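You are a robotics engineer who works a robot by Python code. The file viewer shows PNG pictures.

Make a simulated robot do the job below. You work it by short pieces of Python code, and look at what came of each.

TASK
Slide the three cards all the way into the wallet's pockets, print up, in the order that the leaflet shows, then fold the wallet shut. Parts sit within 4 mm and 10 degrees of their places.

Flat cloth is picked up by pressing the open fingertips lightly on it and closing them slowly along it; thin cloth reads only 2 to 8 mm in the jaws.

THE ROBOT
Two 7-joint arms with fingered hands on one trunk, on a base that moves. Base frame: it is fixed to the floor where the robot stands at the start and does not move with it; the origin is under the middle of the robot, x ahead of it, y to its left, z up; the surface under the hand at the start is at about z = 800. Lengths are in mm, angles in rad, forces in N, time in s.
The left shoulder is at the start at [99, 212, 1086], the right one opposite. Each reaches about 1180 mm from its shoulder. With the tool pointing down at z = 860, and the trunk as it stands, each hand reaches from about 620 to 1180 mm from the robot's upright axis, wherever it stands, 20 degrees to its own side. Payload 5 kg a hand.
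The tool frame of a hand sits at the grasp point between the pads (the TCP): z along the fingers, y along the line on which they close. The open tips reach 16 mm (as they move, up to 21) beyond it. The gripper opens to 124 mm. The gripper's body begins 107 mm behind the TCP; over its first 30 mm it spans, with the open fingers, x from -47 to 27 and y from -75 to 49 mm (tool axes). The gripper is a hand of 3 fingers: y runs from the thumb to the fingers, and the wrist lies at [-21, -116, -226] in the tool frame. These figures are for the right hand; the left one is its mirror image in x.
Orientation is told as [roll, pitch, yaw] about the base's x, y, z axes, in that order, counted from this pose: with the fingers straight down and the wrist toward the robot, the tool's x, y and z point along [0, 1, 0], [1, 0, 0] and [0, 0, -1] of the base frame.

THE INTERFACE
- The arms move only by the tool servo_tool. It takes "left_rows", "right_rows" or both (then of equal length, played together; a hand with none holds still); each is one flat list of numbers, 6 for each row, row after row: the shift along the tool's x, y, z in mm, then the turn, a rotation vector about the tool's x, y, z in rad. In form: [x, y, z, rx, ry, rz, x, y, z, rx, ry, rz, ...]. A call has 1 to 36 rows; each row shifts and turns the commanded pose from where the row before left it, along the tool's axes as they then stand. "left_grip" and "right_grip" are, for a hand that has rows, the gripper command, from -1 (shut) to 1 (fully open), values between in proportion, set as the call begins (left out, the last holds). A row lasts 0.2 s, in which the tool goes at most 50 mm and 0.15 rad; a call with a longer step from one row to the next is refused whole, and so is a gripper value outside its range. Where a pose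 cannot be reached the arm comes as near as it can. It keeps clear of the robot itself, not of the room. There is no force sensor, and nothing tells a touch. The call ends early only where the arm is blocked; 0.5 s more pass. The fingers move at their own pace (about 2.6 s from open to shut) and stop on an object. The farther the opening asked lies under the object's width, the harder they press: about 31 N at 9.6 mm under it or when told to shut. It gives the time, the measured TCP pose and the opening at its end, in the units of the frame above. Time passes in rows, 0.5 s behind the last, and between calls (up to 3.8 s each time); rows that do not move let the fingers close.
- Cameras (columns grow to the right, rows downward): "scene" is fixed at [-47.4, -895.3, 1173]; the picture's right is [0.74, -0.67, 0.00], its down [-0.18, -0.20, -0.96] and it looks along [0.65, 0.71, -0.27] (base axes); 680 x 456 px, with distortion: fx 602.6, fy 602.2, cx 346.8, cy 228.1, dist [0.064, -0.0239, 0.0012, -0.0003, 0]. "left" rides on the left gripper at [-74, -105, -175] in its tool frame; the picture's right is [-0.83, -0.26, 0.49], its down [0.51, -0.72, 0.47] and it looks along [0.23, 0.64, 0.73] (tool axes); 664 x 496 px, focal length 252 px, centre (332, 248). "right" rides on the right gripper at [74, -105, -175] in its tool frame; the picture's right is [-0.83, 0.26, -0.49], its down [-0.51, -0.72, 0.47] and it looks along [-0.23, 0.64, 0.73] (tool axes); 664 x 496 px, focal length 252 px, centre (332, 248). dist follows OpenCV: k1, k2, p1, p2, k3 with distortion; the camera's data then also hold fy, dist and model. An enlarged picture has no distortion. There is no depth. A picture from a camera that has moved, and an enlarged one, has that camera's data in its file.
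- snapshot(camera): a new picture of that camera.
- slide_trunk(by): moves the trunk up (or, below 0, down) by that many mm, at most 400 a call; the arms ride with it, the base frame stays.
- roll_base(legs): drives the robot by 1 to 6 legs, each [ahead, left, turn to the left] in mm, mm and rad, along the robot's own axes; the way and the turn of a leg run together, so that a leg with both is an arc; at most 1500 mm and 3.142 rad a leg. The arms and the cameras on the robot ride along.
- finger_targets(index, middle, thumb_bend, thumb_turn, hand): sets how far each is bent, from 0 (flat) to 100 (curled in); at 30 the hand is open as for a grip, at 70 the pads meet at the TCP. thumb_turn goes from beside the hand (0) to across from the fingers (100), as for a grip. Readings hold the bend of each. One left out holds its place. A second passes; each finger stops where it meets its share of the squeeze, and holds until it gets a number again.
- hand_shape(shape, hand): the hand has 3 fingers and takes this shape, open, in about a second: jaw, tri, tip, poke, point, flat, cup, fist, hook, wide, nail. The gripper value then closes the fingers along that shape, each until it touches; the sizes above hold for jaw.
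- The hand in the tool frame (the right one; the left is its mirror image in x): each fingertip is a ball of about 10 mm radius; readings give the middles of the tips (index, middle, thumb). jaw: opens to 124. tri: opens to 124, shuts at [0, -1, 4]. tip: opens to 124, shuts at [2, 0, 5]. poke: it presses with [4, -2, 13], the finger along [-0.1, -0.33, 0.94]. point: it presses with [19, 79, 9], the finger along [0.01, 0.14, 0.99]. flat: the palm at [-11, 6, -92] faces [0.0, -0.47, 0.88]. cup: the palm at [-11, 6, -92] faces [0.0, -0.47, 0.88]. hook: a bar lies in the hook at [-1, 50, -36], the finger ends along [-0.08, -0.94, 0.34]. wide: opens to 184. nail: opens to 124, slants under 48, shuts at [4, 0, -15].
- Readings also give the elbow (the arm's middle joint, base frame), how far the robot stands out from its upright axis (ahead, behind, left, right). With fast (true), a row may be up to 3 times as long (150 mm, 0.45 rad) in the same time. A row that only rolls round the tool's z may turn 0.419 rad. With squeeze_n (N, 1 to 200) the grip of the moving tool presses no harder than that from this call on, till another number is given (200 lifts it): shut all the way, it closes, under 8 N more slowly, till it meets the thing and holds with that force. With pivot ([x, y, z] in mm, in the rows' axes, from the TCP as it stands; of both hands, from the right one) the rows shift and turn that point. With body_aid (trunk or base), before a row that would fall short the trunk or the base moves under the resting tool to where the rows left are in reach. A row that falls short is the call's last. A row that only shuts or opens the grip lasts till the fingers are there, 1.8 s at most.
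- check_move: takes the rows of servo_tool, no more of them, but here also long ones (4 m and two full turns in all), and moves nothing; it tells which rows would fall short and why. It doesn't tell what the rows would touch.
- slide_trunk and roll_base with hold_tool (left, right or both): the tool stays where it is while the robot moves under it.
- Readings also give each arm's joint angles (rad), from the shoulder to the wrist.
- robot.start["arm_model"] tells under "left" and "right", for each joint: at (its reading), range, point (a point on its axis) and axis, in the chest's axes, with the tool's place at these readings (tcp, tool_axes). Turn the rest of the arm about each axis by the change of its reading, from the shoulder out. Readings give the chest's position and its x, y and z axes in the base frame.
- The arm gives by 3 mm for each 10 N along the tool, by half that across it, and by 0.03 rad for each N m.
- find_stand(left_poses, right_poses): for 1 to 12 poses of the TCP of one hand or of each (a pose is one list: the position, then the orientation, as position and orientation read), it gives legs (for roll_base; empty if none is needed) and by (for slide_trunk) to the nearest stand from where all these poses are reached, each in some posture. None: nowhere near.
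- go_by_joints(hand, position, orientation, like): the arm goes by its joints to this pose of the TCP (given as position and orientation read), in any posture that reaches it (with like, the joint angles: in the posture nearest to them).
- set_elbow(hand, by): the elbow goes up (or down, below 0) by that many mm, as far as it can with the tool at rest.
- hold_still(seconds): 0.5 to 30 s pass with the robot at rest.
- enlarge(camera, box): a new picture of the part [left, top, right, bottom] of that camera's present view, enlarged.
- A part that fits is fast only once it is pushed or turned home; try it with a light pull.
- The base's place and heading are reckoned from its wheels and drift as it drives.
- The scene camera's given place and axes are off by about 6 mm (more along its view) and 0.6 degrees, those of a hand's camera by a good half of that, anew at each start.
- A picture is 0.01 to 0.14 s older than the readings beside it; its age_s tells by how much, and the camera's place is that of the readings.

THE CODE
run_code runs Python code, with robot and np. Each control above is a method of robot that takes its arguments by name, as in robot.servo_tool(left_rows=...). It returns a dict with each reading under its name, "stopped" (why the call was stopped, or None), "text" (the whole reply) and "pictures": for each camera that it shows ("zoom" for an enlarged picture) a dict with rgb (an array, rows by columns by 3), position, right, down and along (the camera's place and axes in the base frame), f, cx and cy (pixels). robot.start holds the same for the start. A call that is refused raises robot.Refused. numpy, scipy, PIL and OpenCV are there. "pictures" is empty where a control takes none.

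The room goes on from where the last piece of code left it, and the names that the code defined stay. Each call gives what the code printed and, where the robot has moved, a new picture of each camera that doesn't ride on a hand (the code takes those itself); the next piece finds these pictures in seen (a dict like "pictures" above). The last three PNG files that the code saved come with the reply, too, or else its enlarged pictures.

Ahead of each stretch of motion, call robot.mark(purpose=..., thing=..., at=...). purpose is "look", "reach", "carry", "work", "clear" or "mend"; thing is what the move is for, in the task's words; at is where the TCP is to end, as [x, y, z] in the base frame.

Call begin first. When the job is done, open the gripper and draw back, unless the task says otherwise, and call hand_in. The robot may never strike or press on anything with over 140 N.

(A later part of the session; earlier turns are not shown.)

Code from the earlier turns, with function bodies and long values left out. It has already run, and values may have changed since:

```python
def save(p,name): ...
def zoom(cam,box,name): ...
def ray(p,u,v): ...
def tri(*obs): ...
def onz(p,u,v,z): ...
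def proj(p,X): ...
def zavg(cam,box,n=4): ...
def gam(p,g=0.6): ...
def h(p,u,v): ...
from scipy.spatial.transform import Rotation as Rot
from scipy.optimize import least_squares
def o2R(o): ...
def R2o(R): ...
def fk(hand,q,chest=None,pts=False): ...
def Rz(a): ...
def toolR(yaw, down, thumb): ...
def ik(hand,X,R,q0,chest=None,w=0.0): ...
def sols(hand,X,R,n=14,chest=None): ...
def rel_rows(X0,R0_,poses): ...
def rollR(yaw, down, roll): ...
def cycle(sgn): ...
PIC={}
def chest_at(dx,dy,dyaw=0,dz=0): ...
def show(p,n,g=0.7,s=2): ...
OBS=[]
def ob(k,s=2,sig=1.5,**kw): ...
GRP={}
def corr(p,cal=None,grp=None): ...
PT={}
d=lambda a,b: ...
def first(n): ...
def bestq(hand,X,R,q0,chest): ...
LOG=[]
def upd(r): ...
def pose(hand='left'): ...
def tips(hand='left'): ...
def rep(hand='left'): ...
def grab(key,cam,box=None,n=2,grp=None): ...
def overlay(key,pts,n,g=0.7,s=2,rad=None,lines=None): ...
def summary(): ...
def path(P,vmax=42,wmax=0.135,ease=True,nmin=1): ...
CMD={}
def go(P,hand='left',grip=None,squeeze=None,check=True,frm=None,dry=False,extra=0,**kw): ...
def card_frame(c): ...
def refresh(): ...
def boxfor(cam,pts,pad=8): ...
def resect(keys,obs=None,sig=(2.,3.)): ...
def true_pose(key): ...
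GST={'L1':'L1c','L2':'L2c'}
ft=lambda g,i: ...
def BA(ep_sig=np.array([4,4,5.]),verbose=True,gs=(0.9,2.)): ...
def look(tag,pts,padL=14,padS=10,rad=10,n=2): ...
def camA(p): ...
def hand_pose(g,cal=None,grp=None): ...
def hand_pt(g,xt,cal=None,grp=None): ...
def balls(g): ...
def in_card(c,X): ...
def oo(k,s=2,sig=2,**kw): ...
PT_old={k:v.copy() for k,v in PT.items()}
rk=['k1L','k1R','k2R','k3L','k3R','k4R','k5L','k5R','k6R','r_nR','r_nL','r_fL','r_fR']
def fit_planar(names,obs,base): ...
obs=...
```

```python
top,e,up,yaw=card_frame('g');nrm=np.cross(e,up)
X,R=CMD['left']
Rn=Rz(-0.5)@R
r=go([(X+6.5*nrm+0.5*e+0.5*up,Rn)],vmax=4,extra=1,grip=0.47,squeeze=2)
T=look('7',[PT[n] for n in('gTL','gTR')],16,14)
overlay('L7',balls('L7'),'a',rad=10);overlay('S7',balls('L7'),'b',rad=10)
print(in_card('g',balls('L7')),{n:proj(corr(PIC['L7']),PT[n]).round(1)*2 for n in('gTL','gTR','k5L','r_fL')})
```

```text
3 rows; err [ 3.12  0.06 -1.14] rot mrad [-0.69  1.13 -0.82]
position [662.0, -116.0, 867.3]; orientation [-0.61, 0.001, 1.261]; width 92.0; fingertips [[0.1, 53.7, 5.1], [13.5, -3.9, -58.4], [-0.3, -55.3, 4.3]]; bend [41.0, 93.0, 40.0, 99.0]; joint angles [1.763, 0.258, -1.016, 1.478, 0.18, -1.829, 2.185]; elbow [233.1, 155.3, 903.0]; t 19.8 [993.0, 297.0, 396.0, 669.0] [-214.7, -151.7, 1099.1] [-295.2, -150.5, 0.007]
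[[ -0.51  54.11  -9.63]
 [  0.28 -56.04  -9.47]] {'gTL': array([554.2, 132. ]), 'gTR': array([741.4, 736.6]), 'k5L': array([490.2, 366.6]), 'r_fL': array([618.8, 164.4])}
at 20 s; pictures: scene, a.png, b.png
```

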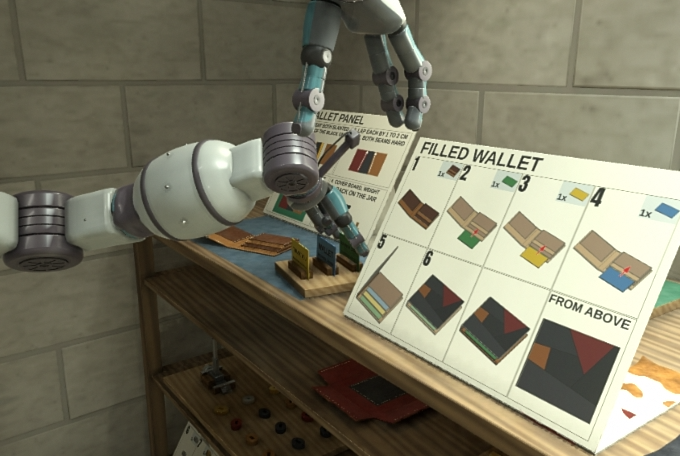

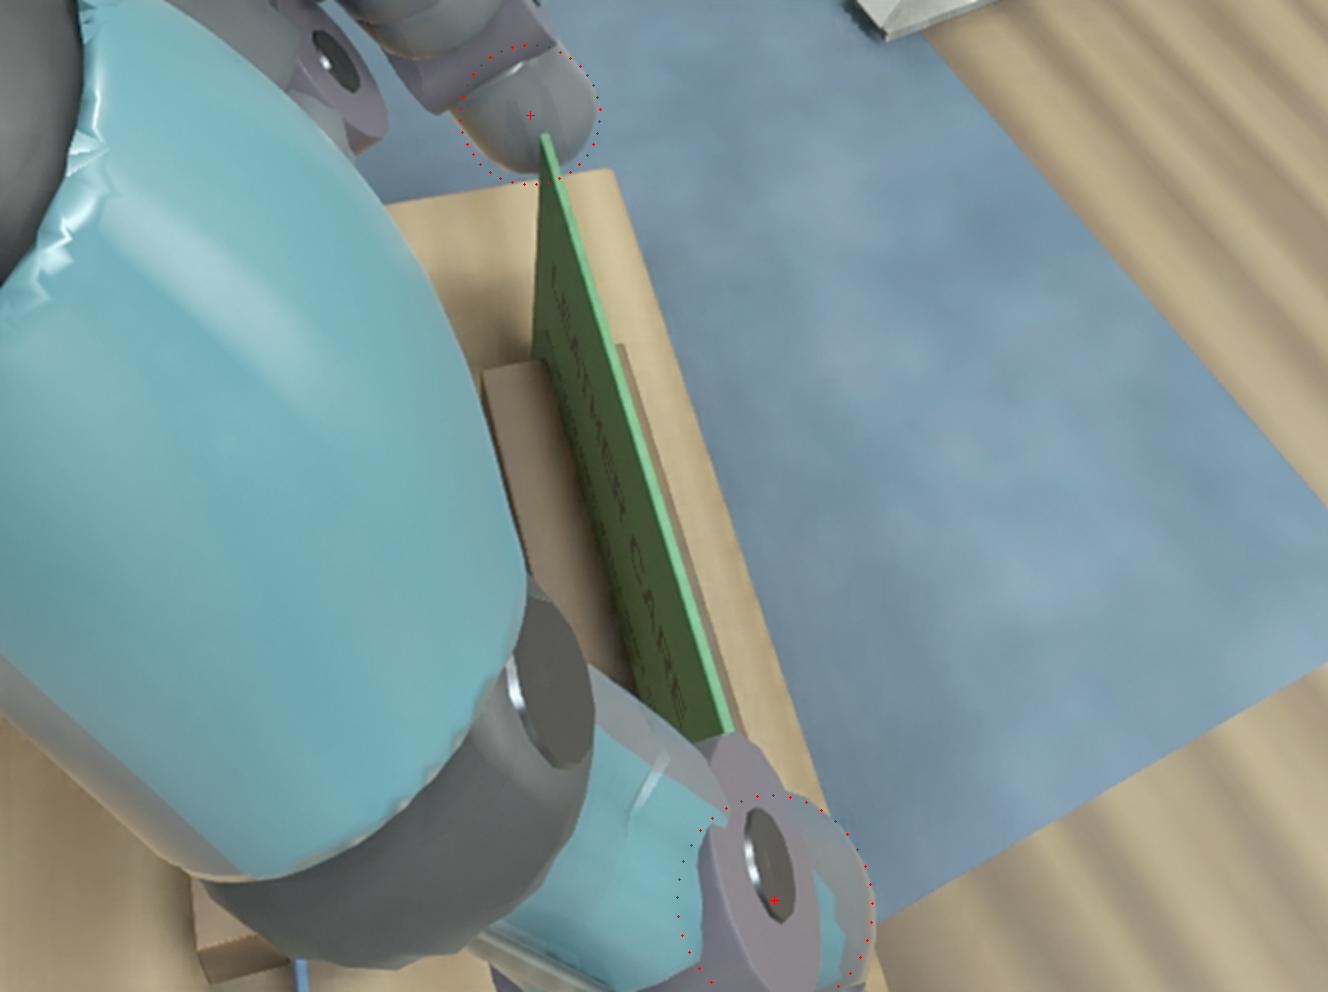

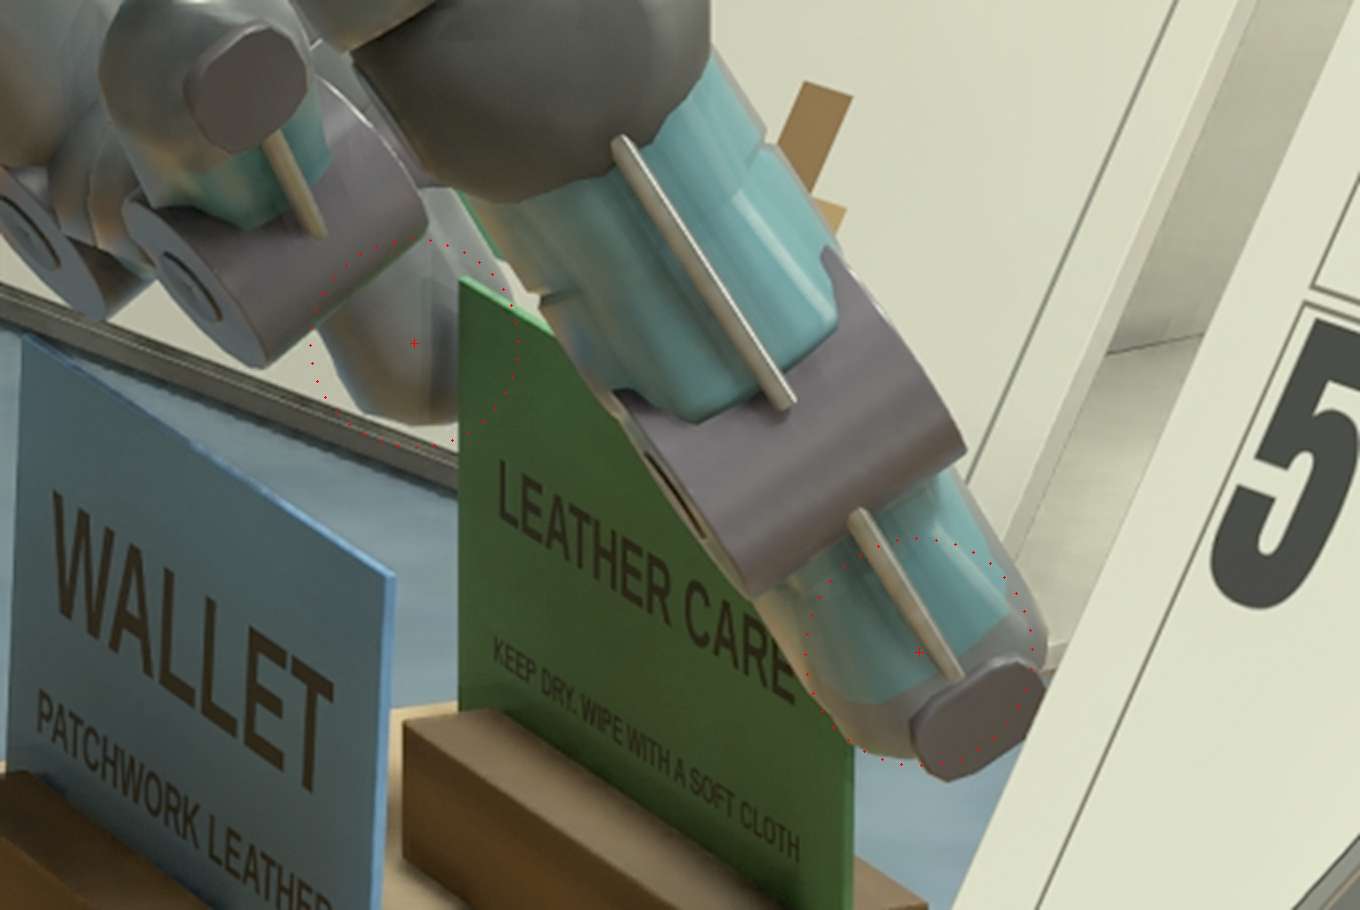

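```python
resect(None,oo('L7',gTL=(545,135),k5L=(481,371),r_fL=(611,169)),sig=(0.8,1.5));print(in_card('g',balls('L7')))
box7=boxfor('left',[PT['gTL'],PT['gTR'],*tips()[[0,2]]],16)
r=upd(robot.servo_tool(left_rows=[0]*6,left_grip=82/62-1,squeeze_n=2));rep()
grab('L8','left',box7,2,grp='L8');GST['L8']='L8';GRP['L8']=GRP['L7']
grab('S8','scene',[320,215,385,275],2,grp='S')
overlay('L8',balls('L8'),'a',rad=10);overlay('S8',balls('L8'),'b',rad=10)
```

```text
resect [ 1.05 -0.21  0.21  0.15 -1.01 -0.52] res 0.5895135940238987
[[  0.82  54.3   -9.33]
 [  1.54 -55.85  -9.21]]
position [661.9, -115.9, 867.2]; orientation [-0.61, 0.001, 1.261]; width 84.5; fingertips [[0.3, 50.3, 4.9], [13.5, -4.5, -59.7], [0.2, -54.2, 4.1]]; bend [43.0, 94.0, 41.0, 99.0]; joint angles [1.763, 0.258, -1.016, 1.478, 0.18, -1.829, 2.185]; elbow [233.1, 155.3, 903.0]; t 20.7 [992.0, 297.0, 396.0, 669.0] [-214.7, -151.6, 1099.1] [-295.1, -150.5, 0.007]
at 21 s; pictures: scene, a.png, b.png
```

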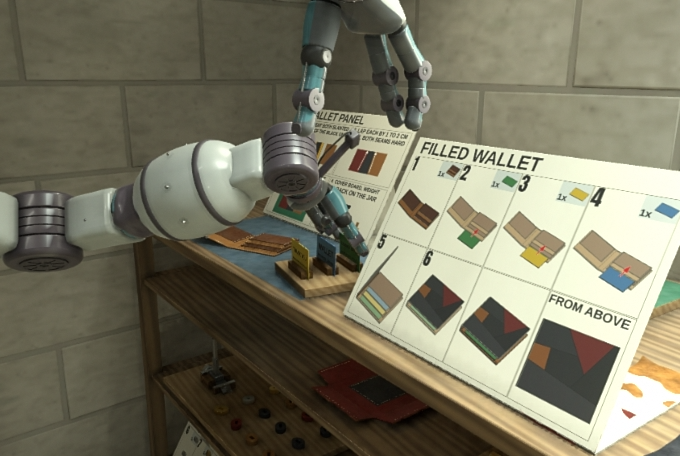

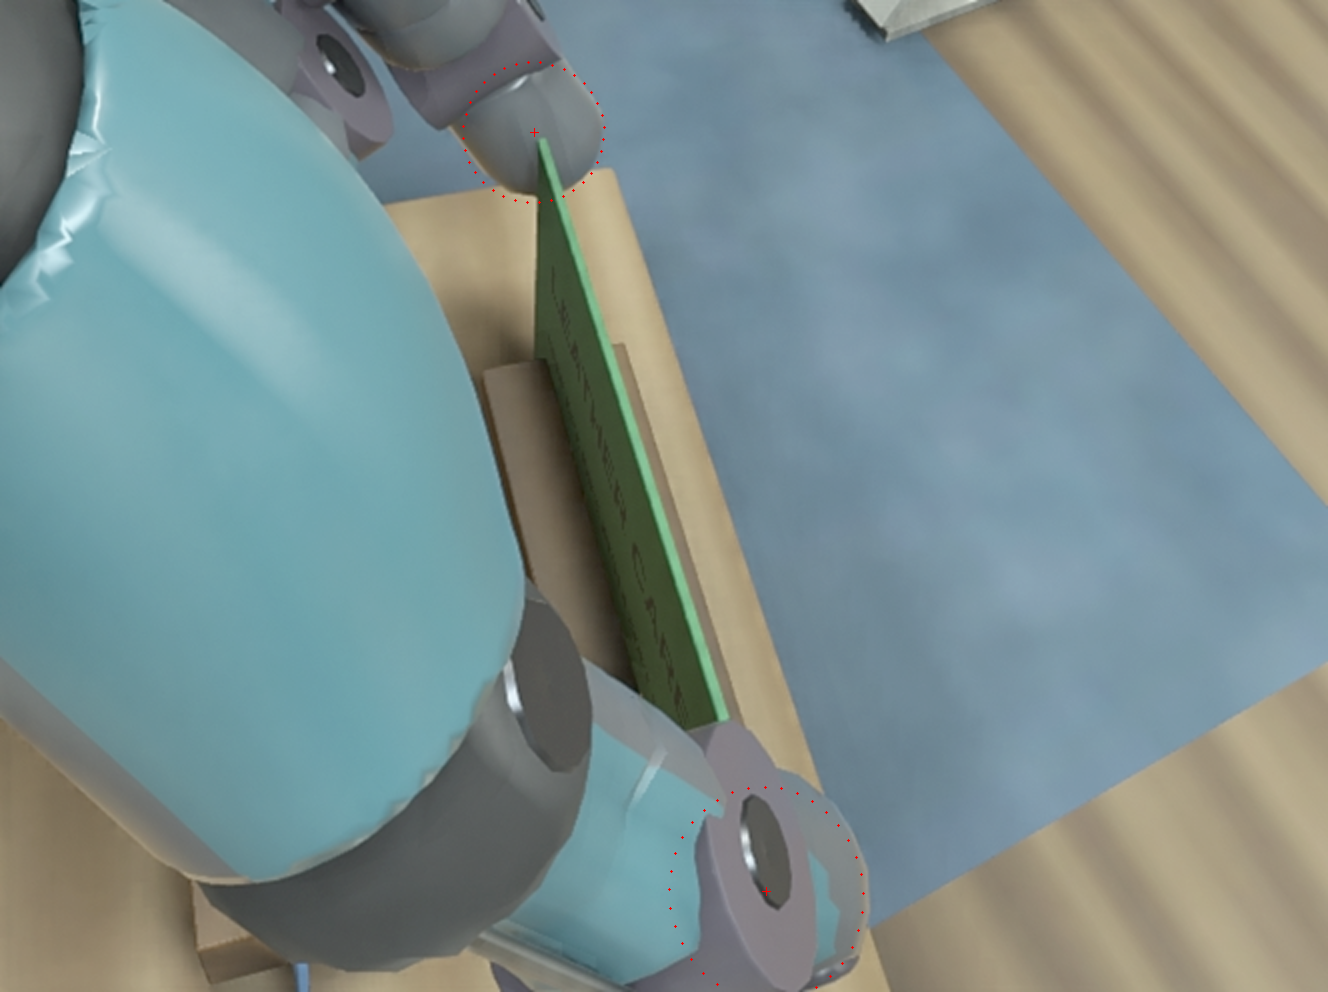

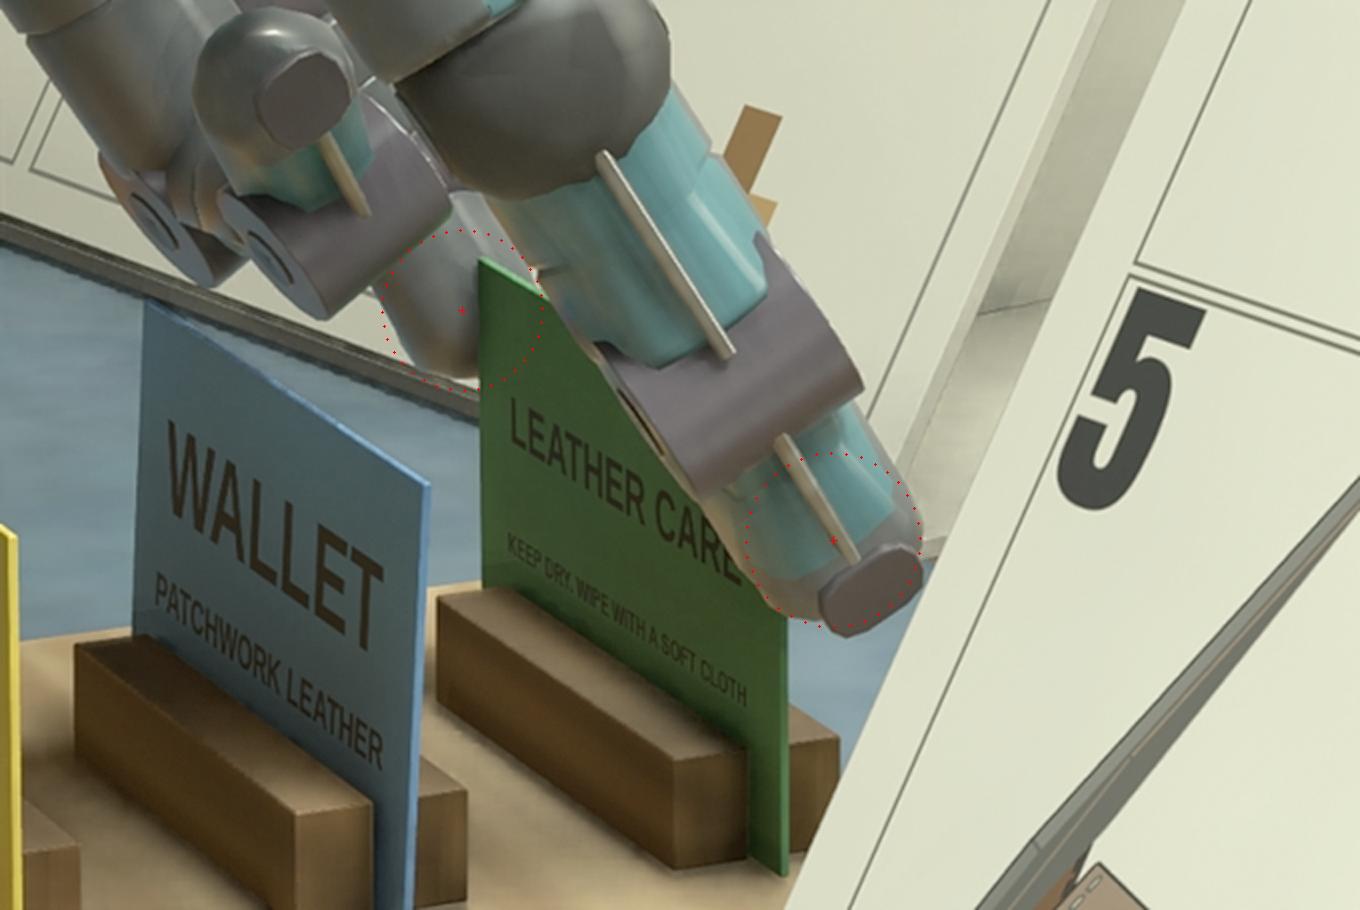

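```python
X,R=CMD['left']
robot.mark(purpose='carry',thing='the green card',at=[585,100,812])
r=go([(X+[0,0,11],R)],vmax=6)
grab('L9','left',box7,1,grp='L9');GST['L9']='L9'
r=upd(robot.hold_still(seconds=4));rep()
grab('L10','left',box7,1,grp='L10');GST['L10']='L10'
grab('S10','scene',[320,215,385,275],1,grp='S')
show(PIC['L9'],'a');show(PIC['L10'],'b');show(PIC['S10'],'c')
```

```text
2 rows; err [ 1.82 -0.54 -1.94] rot mrad [-0.69  1.13 -0.82]
position [660.7, -116.6, 877.5]; orientation [-0.61, 0.001, 1.261]; width 80.7; fingertips [[0.3, 48.5, 5.2], [13.4, -4.1, -61.9], [-0.9, -51.8, 3.7]]; bend [44.0, 96.0, 43.0, 99.0]; joint angles [1.772, 0.255, -1.007, 1.48, 0.182, -1.841, 2.175]; elbow [233.5, 154.3, 908.2]; t 21.6 [991.0, 297.0, 395.0, 669.0] [-214.6, -151.7, 1099.1] [-295.1, -150.5, 0.007]
position [660.8, -116.6, 877.7]; orientation [-0.61, 0.001, 1.261]; width 81.1; fingertips [[0.3, 48.5, 5.2], [12.9, -3.5, -59.2], [0.2, -52.5, 4.5]]; bend [44.0, 94.0, 42.0, 99.0]; joint angles [1.773, 0.255, -1.007, 1.48, 0.182, -1.841, 2.175]; elbow [233.5, 154.3, 908.2]; t 25.8 [992.0, 297.0, 395.0, 669.0] [-214.6, -151.6, 1099.1] [-295.1, -150.5, 0.007]
at 26 s; pictures: scene, a.png, b.png, c.png
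```

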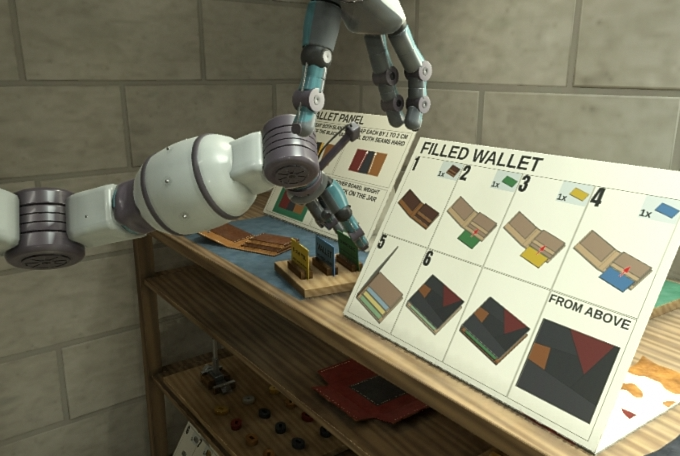

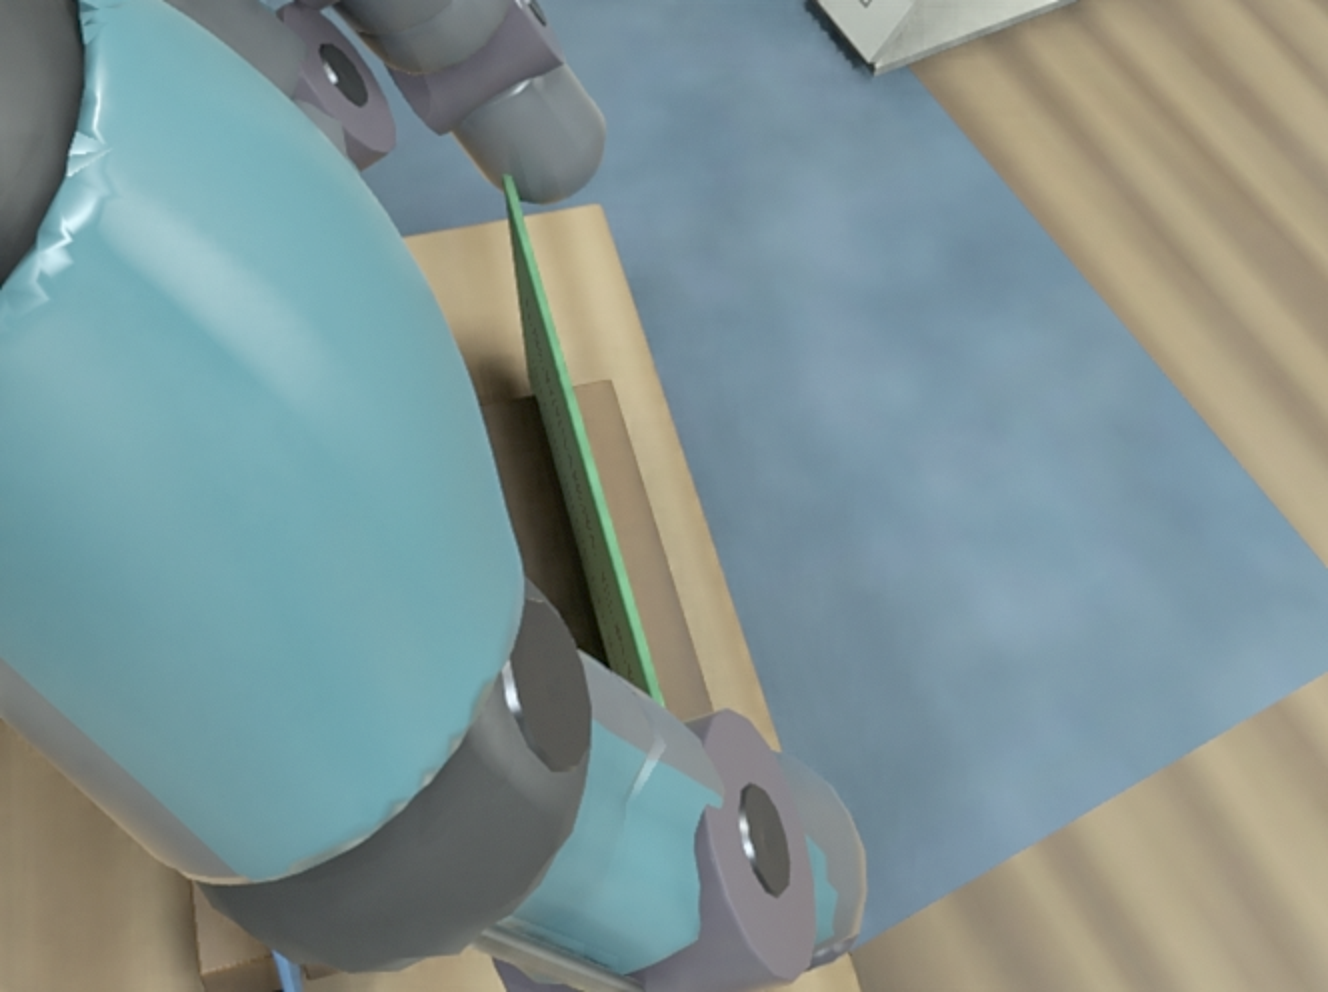

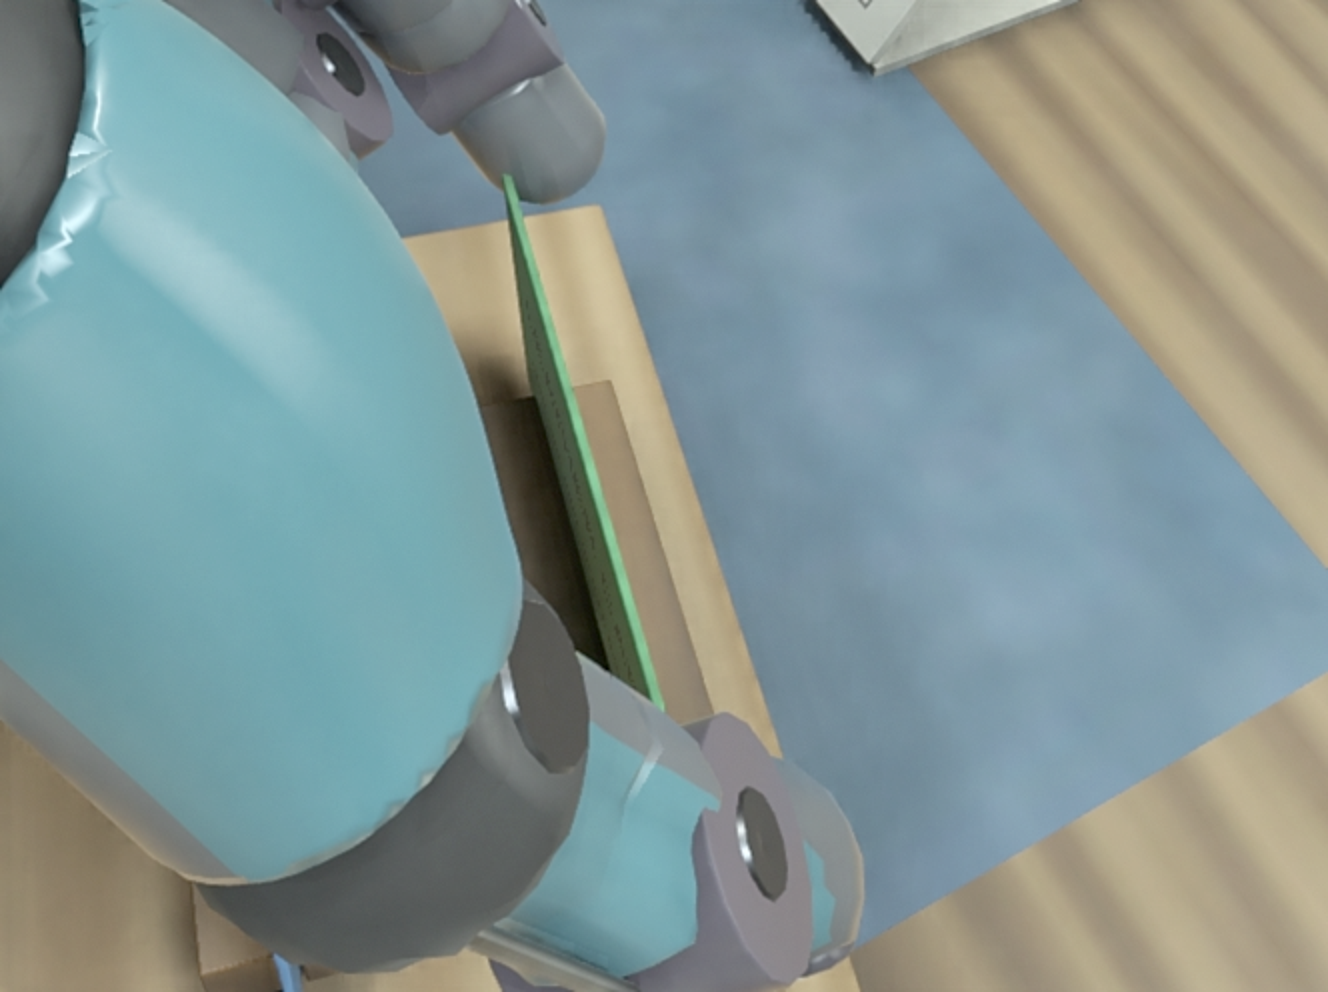

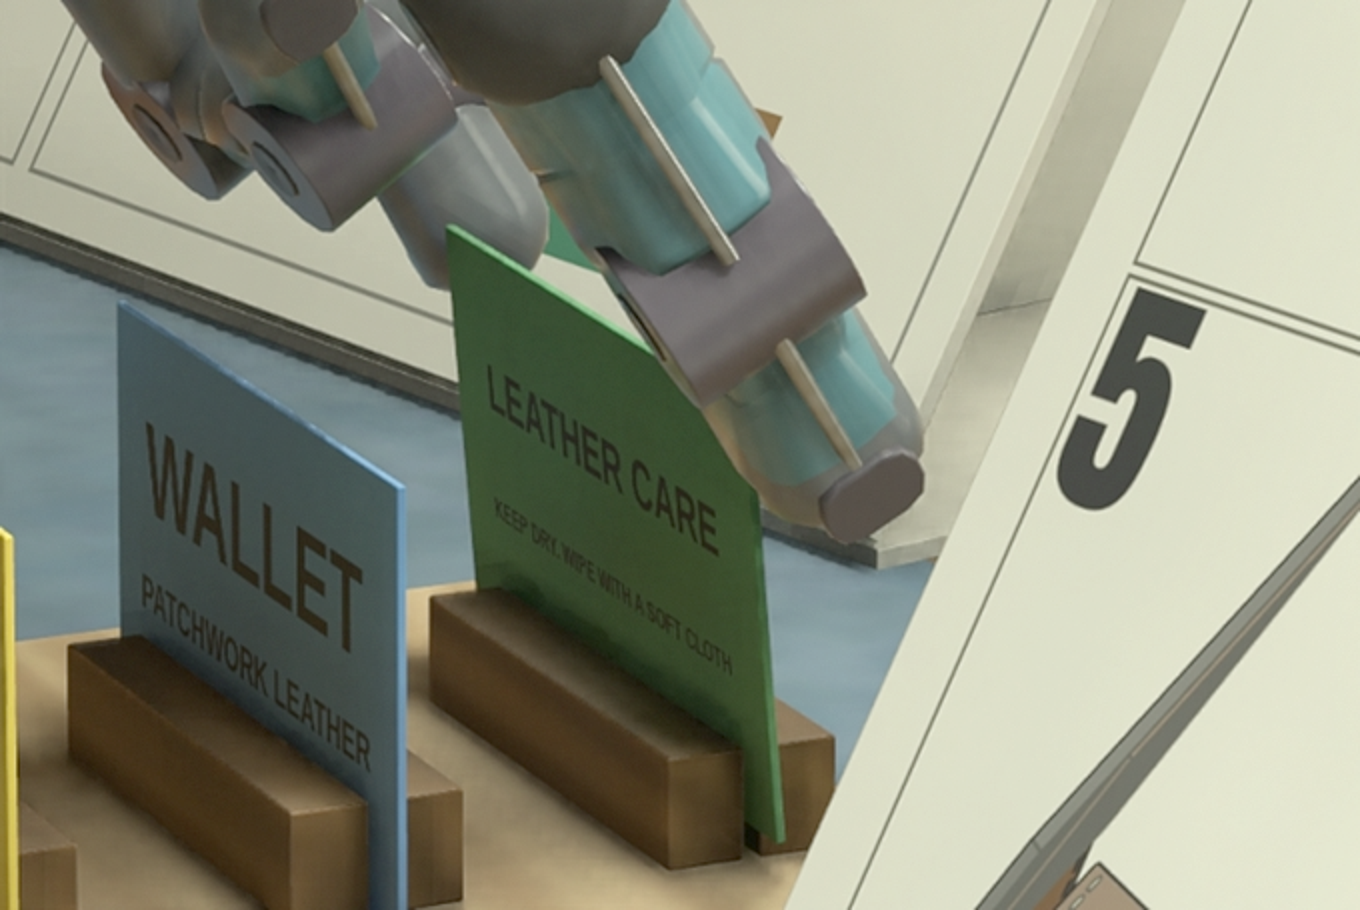

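```python
def wallet_frame():
    o=(PT['l_nL']+PT['l_nR'])/2
    e=sum(PT[a+'L']-PT[a+'R'] for a in('l_n','m_n','t_n','t_f'));e[2]=0;e/=np.linalg.norm(e)
    f=np.array([e[1],-e[0],0]);return o,f,e,np.degrees(np.arctan2(f[1],f[0]))
o,f,e,wy=wallet_frame();print(o,f,e,wy)
for n in('b_nL','b_nR','b_fR','l_nL','l_nR','m_nL','m_nR','t_nL','t_nR','t_fL','t_fR','s_nL','s_fL','c_n','c_f'): print(n,(PT[n]-o)@f,(PT[n]-o)@e,PT[n][2])
P=[([650,-113,930],rollR(-17,90,0)),([662,-117,870],rollR(-17,90,0)),([662,-117,940],rollR(-17,90,0)),([640,-40,940],rollR(-5,78,-60)),([610,40,920],rollR(7,65,-120)),([585,105,870],rollR(18,55,-180)),([585,105,835],rollR(18,55,-180)),([570,100,818],rollR(18,55,-180)),([630,120,825],rollR(18,55,-180)),
   ([610,40,920],rollR(7,65,-120)),([600,-40,940],rollR(-5,78,-60)),([570,-88,930],rollR(-17,90,0)),([570,-88,870],rollR(-17,90,0))]
print(robot.check_move(left_rows=rel_rows(*CMD['left'],P))['text'])
```

```text
[623.41 117.69 806.07] [0.95 0.31 0.  ] [-0.31  0.95  0.  ] 17.933732121671767
b_nL -15.952867920399983 53.088773719503045 802.2638424569706
b_nR -15.94992252368615 -50.79261849375884 802.1941604428816
b_fR 79.45212632916359 -50.55134297888812 802.2717665104904
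l_nL 0.02324352716290704 47.8291789507088 806.0884835810782
l_nR -0.023243527162911413 -47.829178950708815 806.0509351767244
m_nL 12.78443838761633 47.739772329703285 809.9481610325797
m_nR 12.896190432201475 -47.76656730781085 809.8452178439619
t_nL 25.843501173074507 47.417479993415306 813.9699521299098
t_nR 25.812377881286835 -47.76959230535742 813.884985593798
t_fL 77.70022071858168 47.893825204926365 813.895314082326
t_fR 77.66607902011002 -47.7168796015616 813.9068115359379
s_nL -15.934583031530387 68.99575828922852 802.2460373647436
s_fL 79.37460772464023 69.14322218903803 802.2830858815958
c_n -15.900010834246896 170.18467524812695 825.9081169082912
c_f 79.9614551393537 170.18136586430145 825.7727833518633
every row is in reach
left fingertips at the last pose, as now bent (base frame): [[617.0, -102.0, 865.0], [571.0, -75.0, 929.0], [520.0, -73.0, 866.0]]
at 26 s; pictures: scene
```

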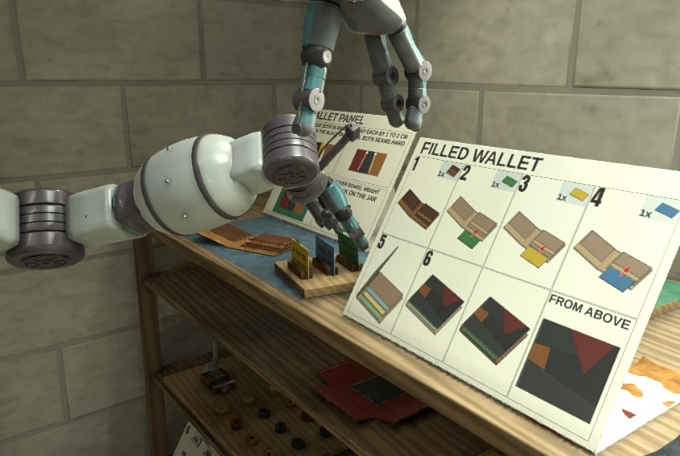

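```python
def go(P,hand='left',grip=None,squeeze=None,check=True,frm=None,dry=False,extra=0,lead=0,poses=None,**kw):
    X0,R0_=frm or CMD.get(hand) or pose(hand)
    poses=poses or path([(X0,R0_)]+list(P),**kw); poses=[(X0,R0_)]*lead+poses+[poses[-1]]*extra
    rows=rel_rows(X0,R0_,poses); assert len(poses)<=36,len(poses)
    if check or dry:
        c=robot.check_move(**{hand+'_rows':rows})
        if dry: print(len(poses),'rows',c['text']); return poses
        if 'every row is in reach' not in c['text']: print('NOT MOVED',c['text']); return None
    a={hand+'_rows':rows}
    if grip is not None: a[hand+'_grip']=float(grip)
    if squeeze is not None: a['squeeze_n']=squeeze
    r=upd(robot.servo_tool(**a)); CMD[hand]=poses[-1]
    X,R=pose(hand);print(len(poses),'rows; err',X-poses[-1][0],'rot mrad',1000*Rot.from_matrix(R@poses[-1][1].T).as_rotvec()); rep(hand)
    return r
X,R=CMD['left']
robot.mark(purpose='mend',thing='the green card (new grip on its faces)',at=[660,-120,915])
r=go([(X+[-2,0,22],R),(np.array([660,-120,915.]),rollR(-17.5,90,0))],grip=0.65,squeeze=8,lead=2)
r=upd(robot.hand_shape(shape='jaw',hand='left'));rep()
grab('L11','left',[290,200,460,380],2,grp='L11');GST['L11']='L11'
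grab('S11','scene',[262,222,375,298],2,grp='S')
show(PIC['L11'],'a');show(PIC['S11'],'b')
```

```text
17 rows; err [ 0.1  0.3 -0.7] rot mrad [1.55 1.61 2.43]
position [660.1, -119.7, 914.3]; orientation [0.001, 0.002, -0.303]; width 103.2; fingertips [[0.1, 60.8, 5.4], [12.6, -3.5, -57.1], [0.3, -62.0, 2.9]]; bend [36.0, 93.0, 36.0, 98.0]; joint angles [1.997, 0.403, -1.101, 1.326, 0.969, -1.326, 0.508]; elbow [244.7, 221.3, 1009.6]; t 30.5 [1031.0, 297.0, 466.0, 669.0] [-214.5, -151.7, 1099.0] [-295.1, -150.5, 0.007]
position [660.0, -119.6, 914.6]; orientation [-0.001, 0.002, -0.301]; width 116.3; fingertips [[-8.9, 67.9, 5.2], [16.1, 68.3, 5.1], [0.0, -73.1, 2.2]]; bend [32.0, 32.0, 33.0, 97.0]; joint angles [1.995, 0.403, -1.101, 1.328, 0.967, -1.326, 0.511]; elbow [247.0, 222.2, 1009.3]; t 31.4 [1057.0, 297.0, 466.0, 669.0] [-214.7, -151.6, 1099.0] [-295.1, -150.5, 0.007]
at 32 s; pictures: scene, a.png, b.png
```

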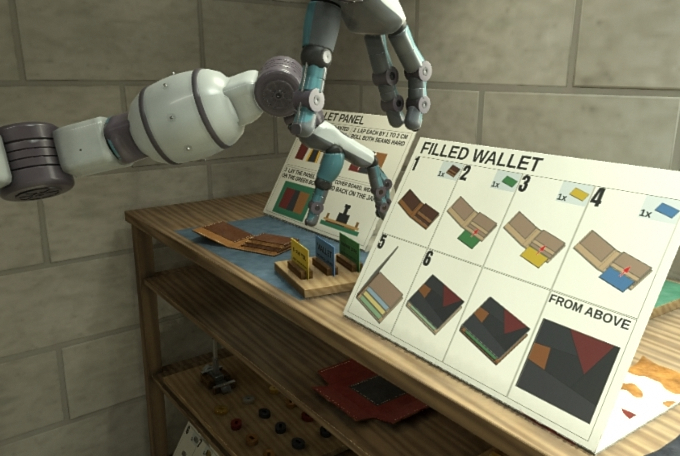

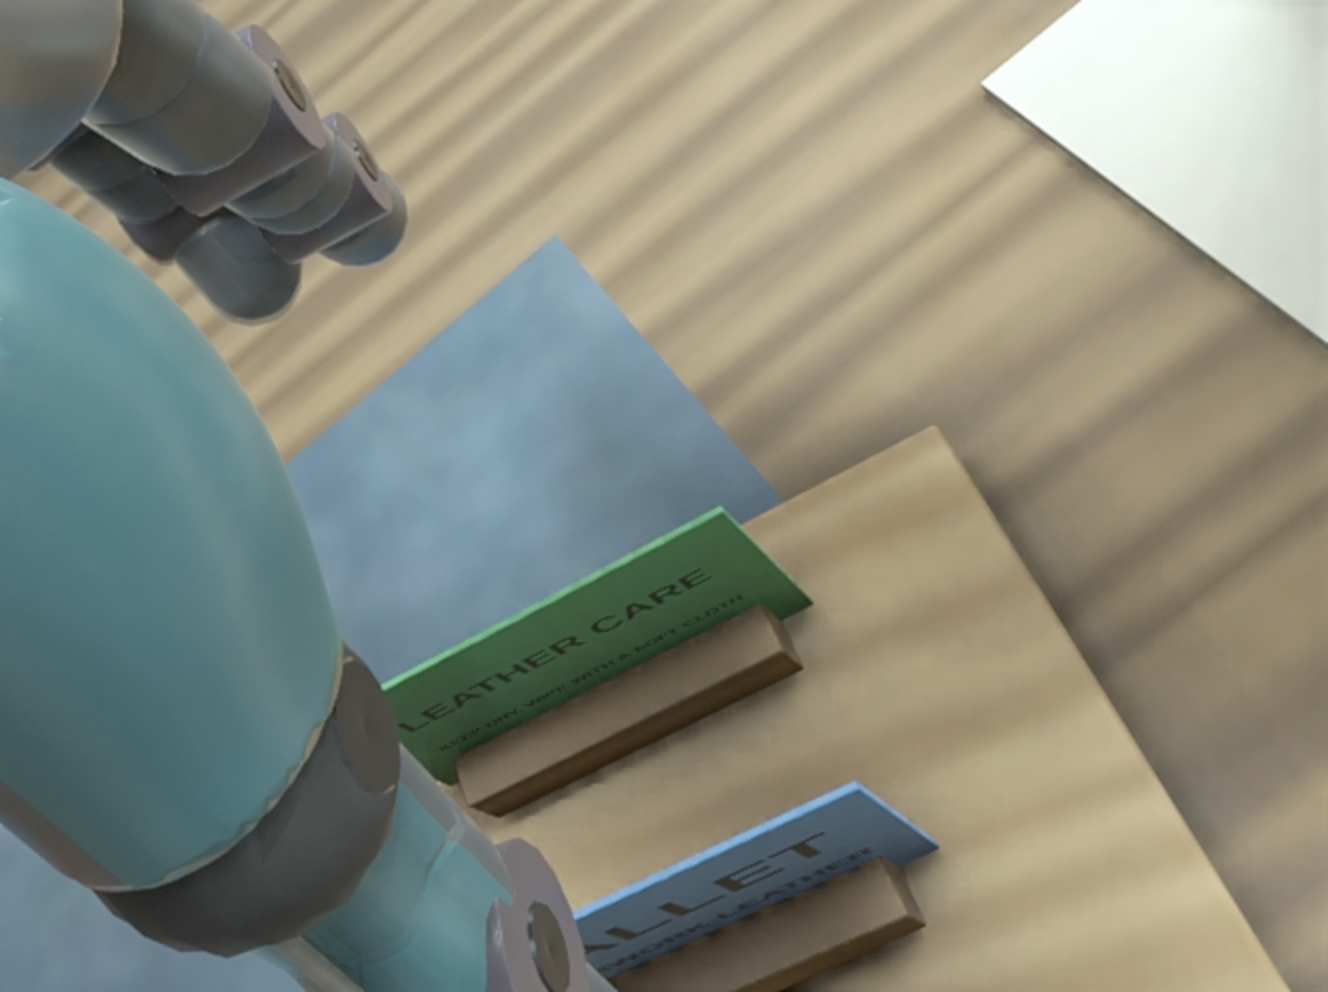

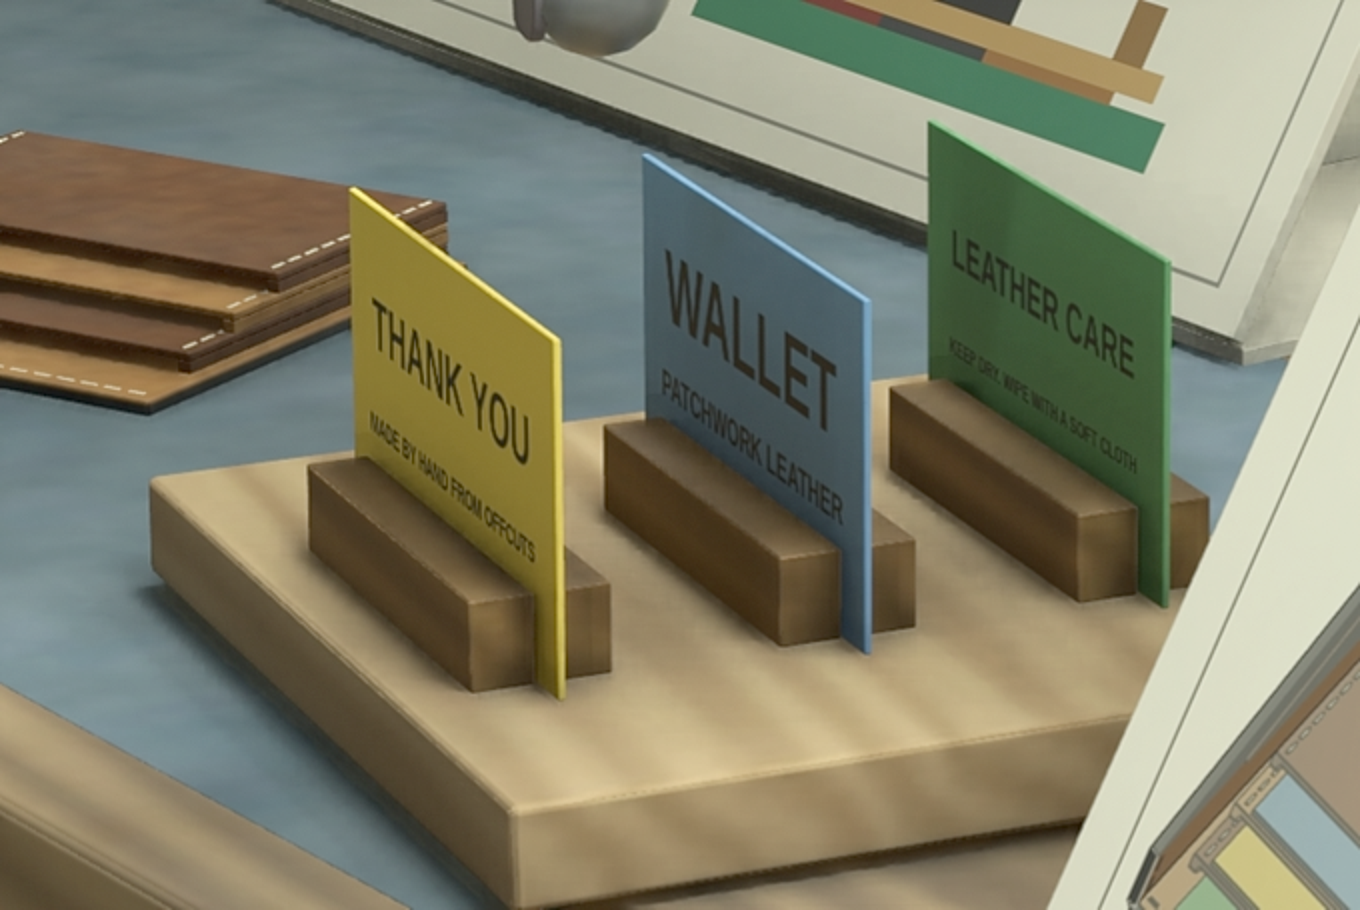

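```python
obs=oo('S11',k1L=(307,465),k1R=(468,602),k2R=(609,583),k3L=(604,426),k3R=(779,558),k4R=(915,540),k5L=(889,387),k5R=(1077,516),k6R=(1209,496),r_nR=(513,811),r_nL=(150,480))+oo('L11',sig=6,k5R=(783,647),k3R=(905,906),r_fR=(934,425))
PT.update(fit_planar(rk,obs,PT_old))
resect(None,oo('L11',k5R=(783,647),k3R=(905,906),r_fR=(934,425),mat_fR=(556,236)),sig=(0.8,1.5))
sc=corr(PIC['S11'])
def on_scene(n,uv,key='S11'): return onz(corr(PIC[key]),uv[0]/2,uv[1]/2,PT_old[n][2])
for n,uv in dict(gTL=(931,121),gTR=(1169,262),gBR=(1165,606),bTL=(645,154),bTR=(869,300),bBR=(868,653),yTL=(353,188),yTR=(559,340),yBR=(563,698)).items():
    print(n,on_scene(n,uv)-PT_old[n],end=' ')
print();print(tri((sc,1169/2,262/2),(corr(PIC['L11']),722/2,508/2)),tri((sc,1165/2,606/2),(corr(PIC['L11']),812/2,601/2)))
def fit_card(c,obs):
    # card standing in the rack: shift along normal, along edge, yaw, lean
    base={n:PT_old[c+n] for n in('TL','TR','BR')};e=base['TL']-base['TR'];e[2]=0;e/=np.linalg.norm(e);nr=np.cross(e,[0,0,1.]);cen=(base['TL']+base['TR'])/2
    dr=(PT['k3L']+PT['k3R']-PT_old['k3L']-PT_old['k3R'])/2; a=PT['k3L']-PT['k3R'];b=PT_old['k3L']-PT_old['k3R'];dy=np.degrees(np.arctan2(a[1],a[0])-np.arctan2(b[1],b[0]))
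    def mv(x,n): return Rz(x[2])@(base[n]-cen)+cen+nr*(x[0]+(x[3] if n!='BR' else 0))+e*x[1]
    s=least_squares(lambda x:np.r_[np.concatenate([(proj(corr(PIC[k]),mv(x,n[1:]))-[u,v])/sg for k,n,u,v,sg in obs]),(x[1]-dr@e)/2,(x[2]-dy)/0.4],np.zeros(4))
    for n in base: PT[c+n]=mv(s.x,n)
    print(c,s.x,'res',np.abs(s.fun).max(),card_frame(c))
fit_card('g',oo('S11',gTL=(931,121),gTR=(1169,262),gBR=(1165,606))+oo('L11',sig=3,gTR=(722,508),gBR=(812,601)))
fit_card('b',oo('S11',bTL=(645,154),bTR=(869,300),bBR=(868,653))+oo('L11',sig=3,bTR=(857,784),bBR=(938,847)))
fit_card('y',oo('S11',yTL=(353,188),yTR=(559,340),yBR=(563,698)))
def pick_pose(c,depth=6.0):
    top,e,up,yaw=card_frame(c);R=rollR(yaw,90,0)
    return top-[0,0,depth]-R@np.array([4.,-0.3,4.6]),R
Xp,Rp=pick_pose('g');print(Xp)
robot.mark(purpose='reach',thing='the green card',at=[float(v) for v in Xp])
r=go([(Xp+[0,0,27],Rp)],grip=20/62-1,squeeze=8,nmin=9)
T=look('12',[PT[n] for n in('gTL','gTR')],16,14)
overlay('L12',T,'a',rad=10);overlay('S12',T,'b',rad=10)
```

```text
planar [ 3.36 -0.8  -0.27] res 2.9674177018714354
resect [-1.99  0.55  0.84  0.45  0.62  1.64] res 2.347281048178502
gTL [ 4.29 -2.01  0.  ] gTR [ 4.38 -1.84  0.  ] gBR [ 3.6  -0.24  0.  ] bTL [ 4.16 -1.71  0.  ] bTR [ 4.54 -1.54  0.  ] bBR [ 2.97 -0.91  0.  ] yTL [ 4.84 -1.48  0.  ] yTR [ 4.79 -1.46  0.  ] yBR [ 3.43 -0.73  0.  ] 
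(array([ 649.8 , -157.63,  871.7 ]), array([0.33, 0.33])) (array([ 649.88, -157.38,  818.38]), array([0.35, 0.35]))
g [ 3.41  0.54 -0.19  1.67] res 1.1277420218121772 (array([ 662.42, -117.25,  872.17]), array([0.3 , 0.95, 0.  ]), array([-0.,  0.,  1.]), np.float64(-17.446088207938836))
b [ 2.97  0.23 -0.13  1.71] res 1.889889581062486 (array([ 616.18, -103.25,  872.24]), array([0.3 , 0.95, 0.  ]), array([ 0., -0.,  1.]), np.float64(-17.367339076946532))
y [ 3.52  0.15 -0.12  1.56] res 0.3789245300634475 (array([570.75, -89.25, 872.23]), array([0.3 , 0.95, 0.  ]), array([-0.,  0.,  1.]), np.float64(-17.303438158996826))
[ 661.5  -121.16  870.77]
9 rows; err [ 1.3  -1.34 -0.97] rot mrad [-0.36  2.21  3.49]
position [662.8, -122.5, 896.8]; orientation [-0.001, 0.002, -0.301]; width 24.2; fingertips [[-8.6, 19.0, 4.9], [15.7, 19.6, 5.0], [0.5, -22.1, 3.2]]; bend [64.0, 63.0, 61.0, 100.0]; joint angles [1.976, 0.4, -1.105, 1.323, 0.951, -1.309, 0.511]; elbow [247.6, 222.3, 1000.8]; t 33.8 [1035.0, 297.0, 464.0, 669.0] [-214.7, -151.6, 1099.0] [-295.1, -150.5, 0.007]
at 34 s; pictures: scene, a.png, b.png
```

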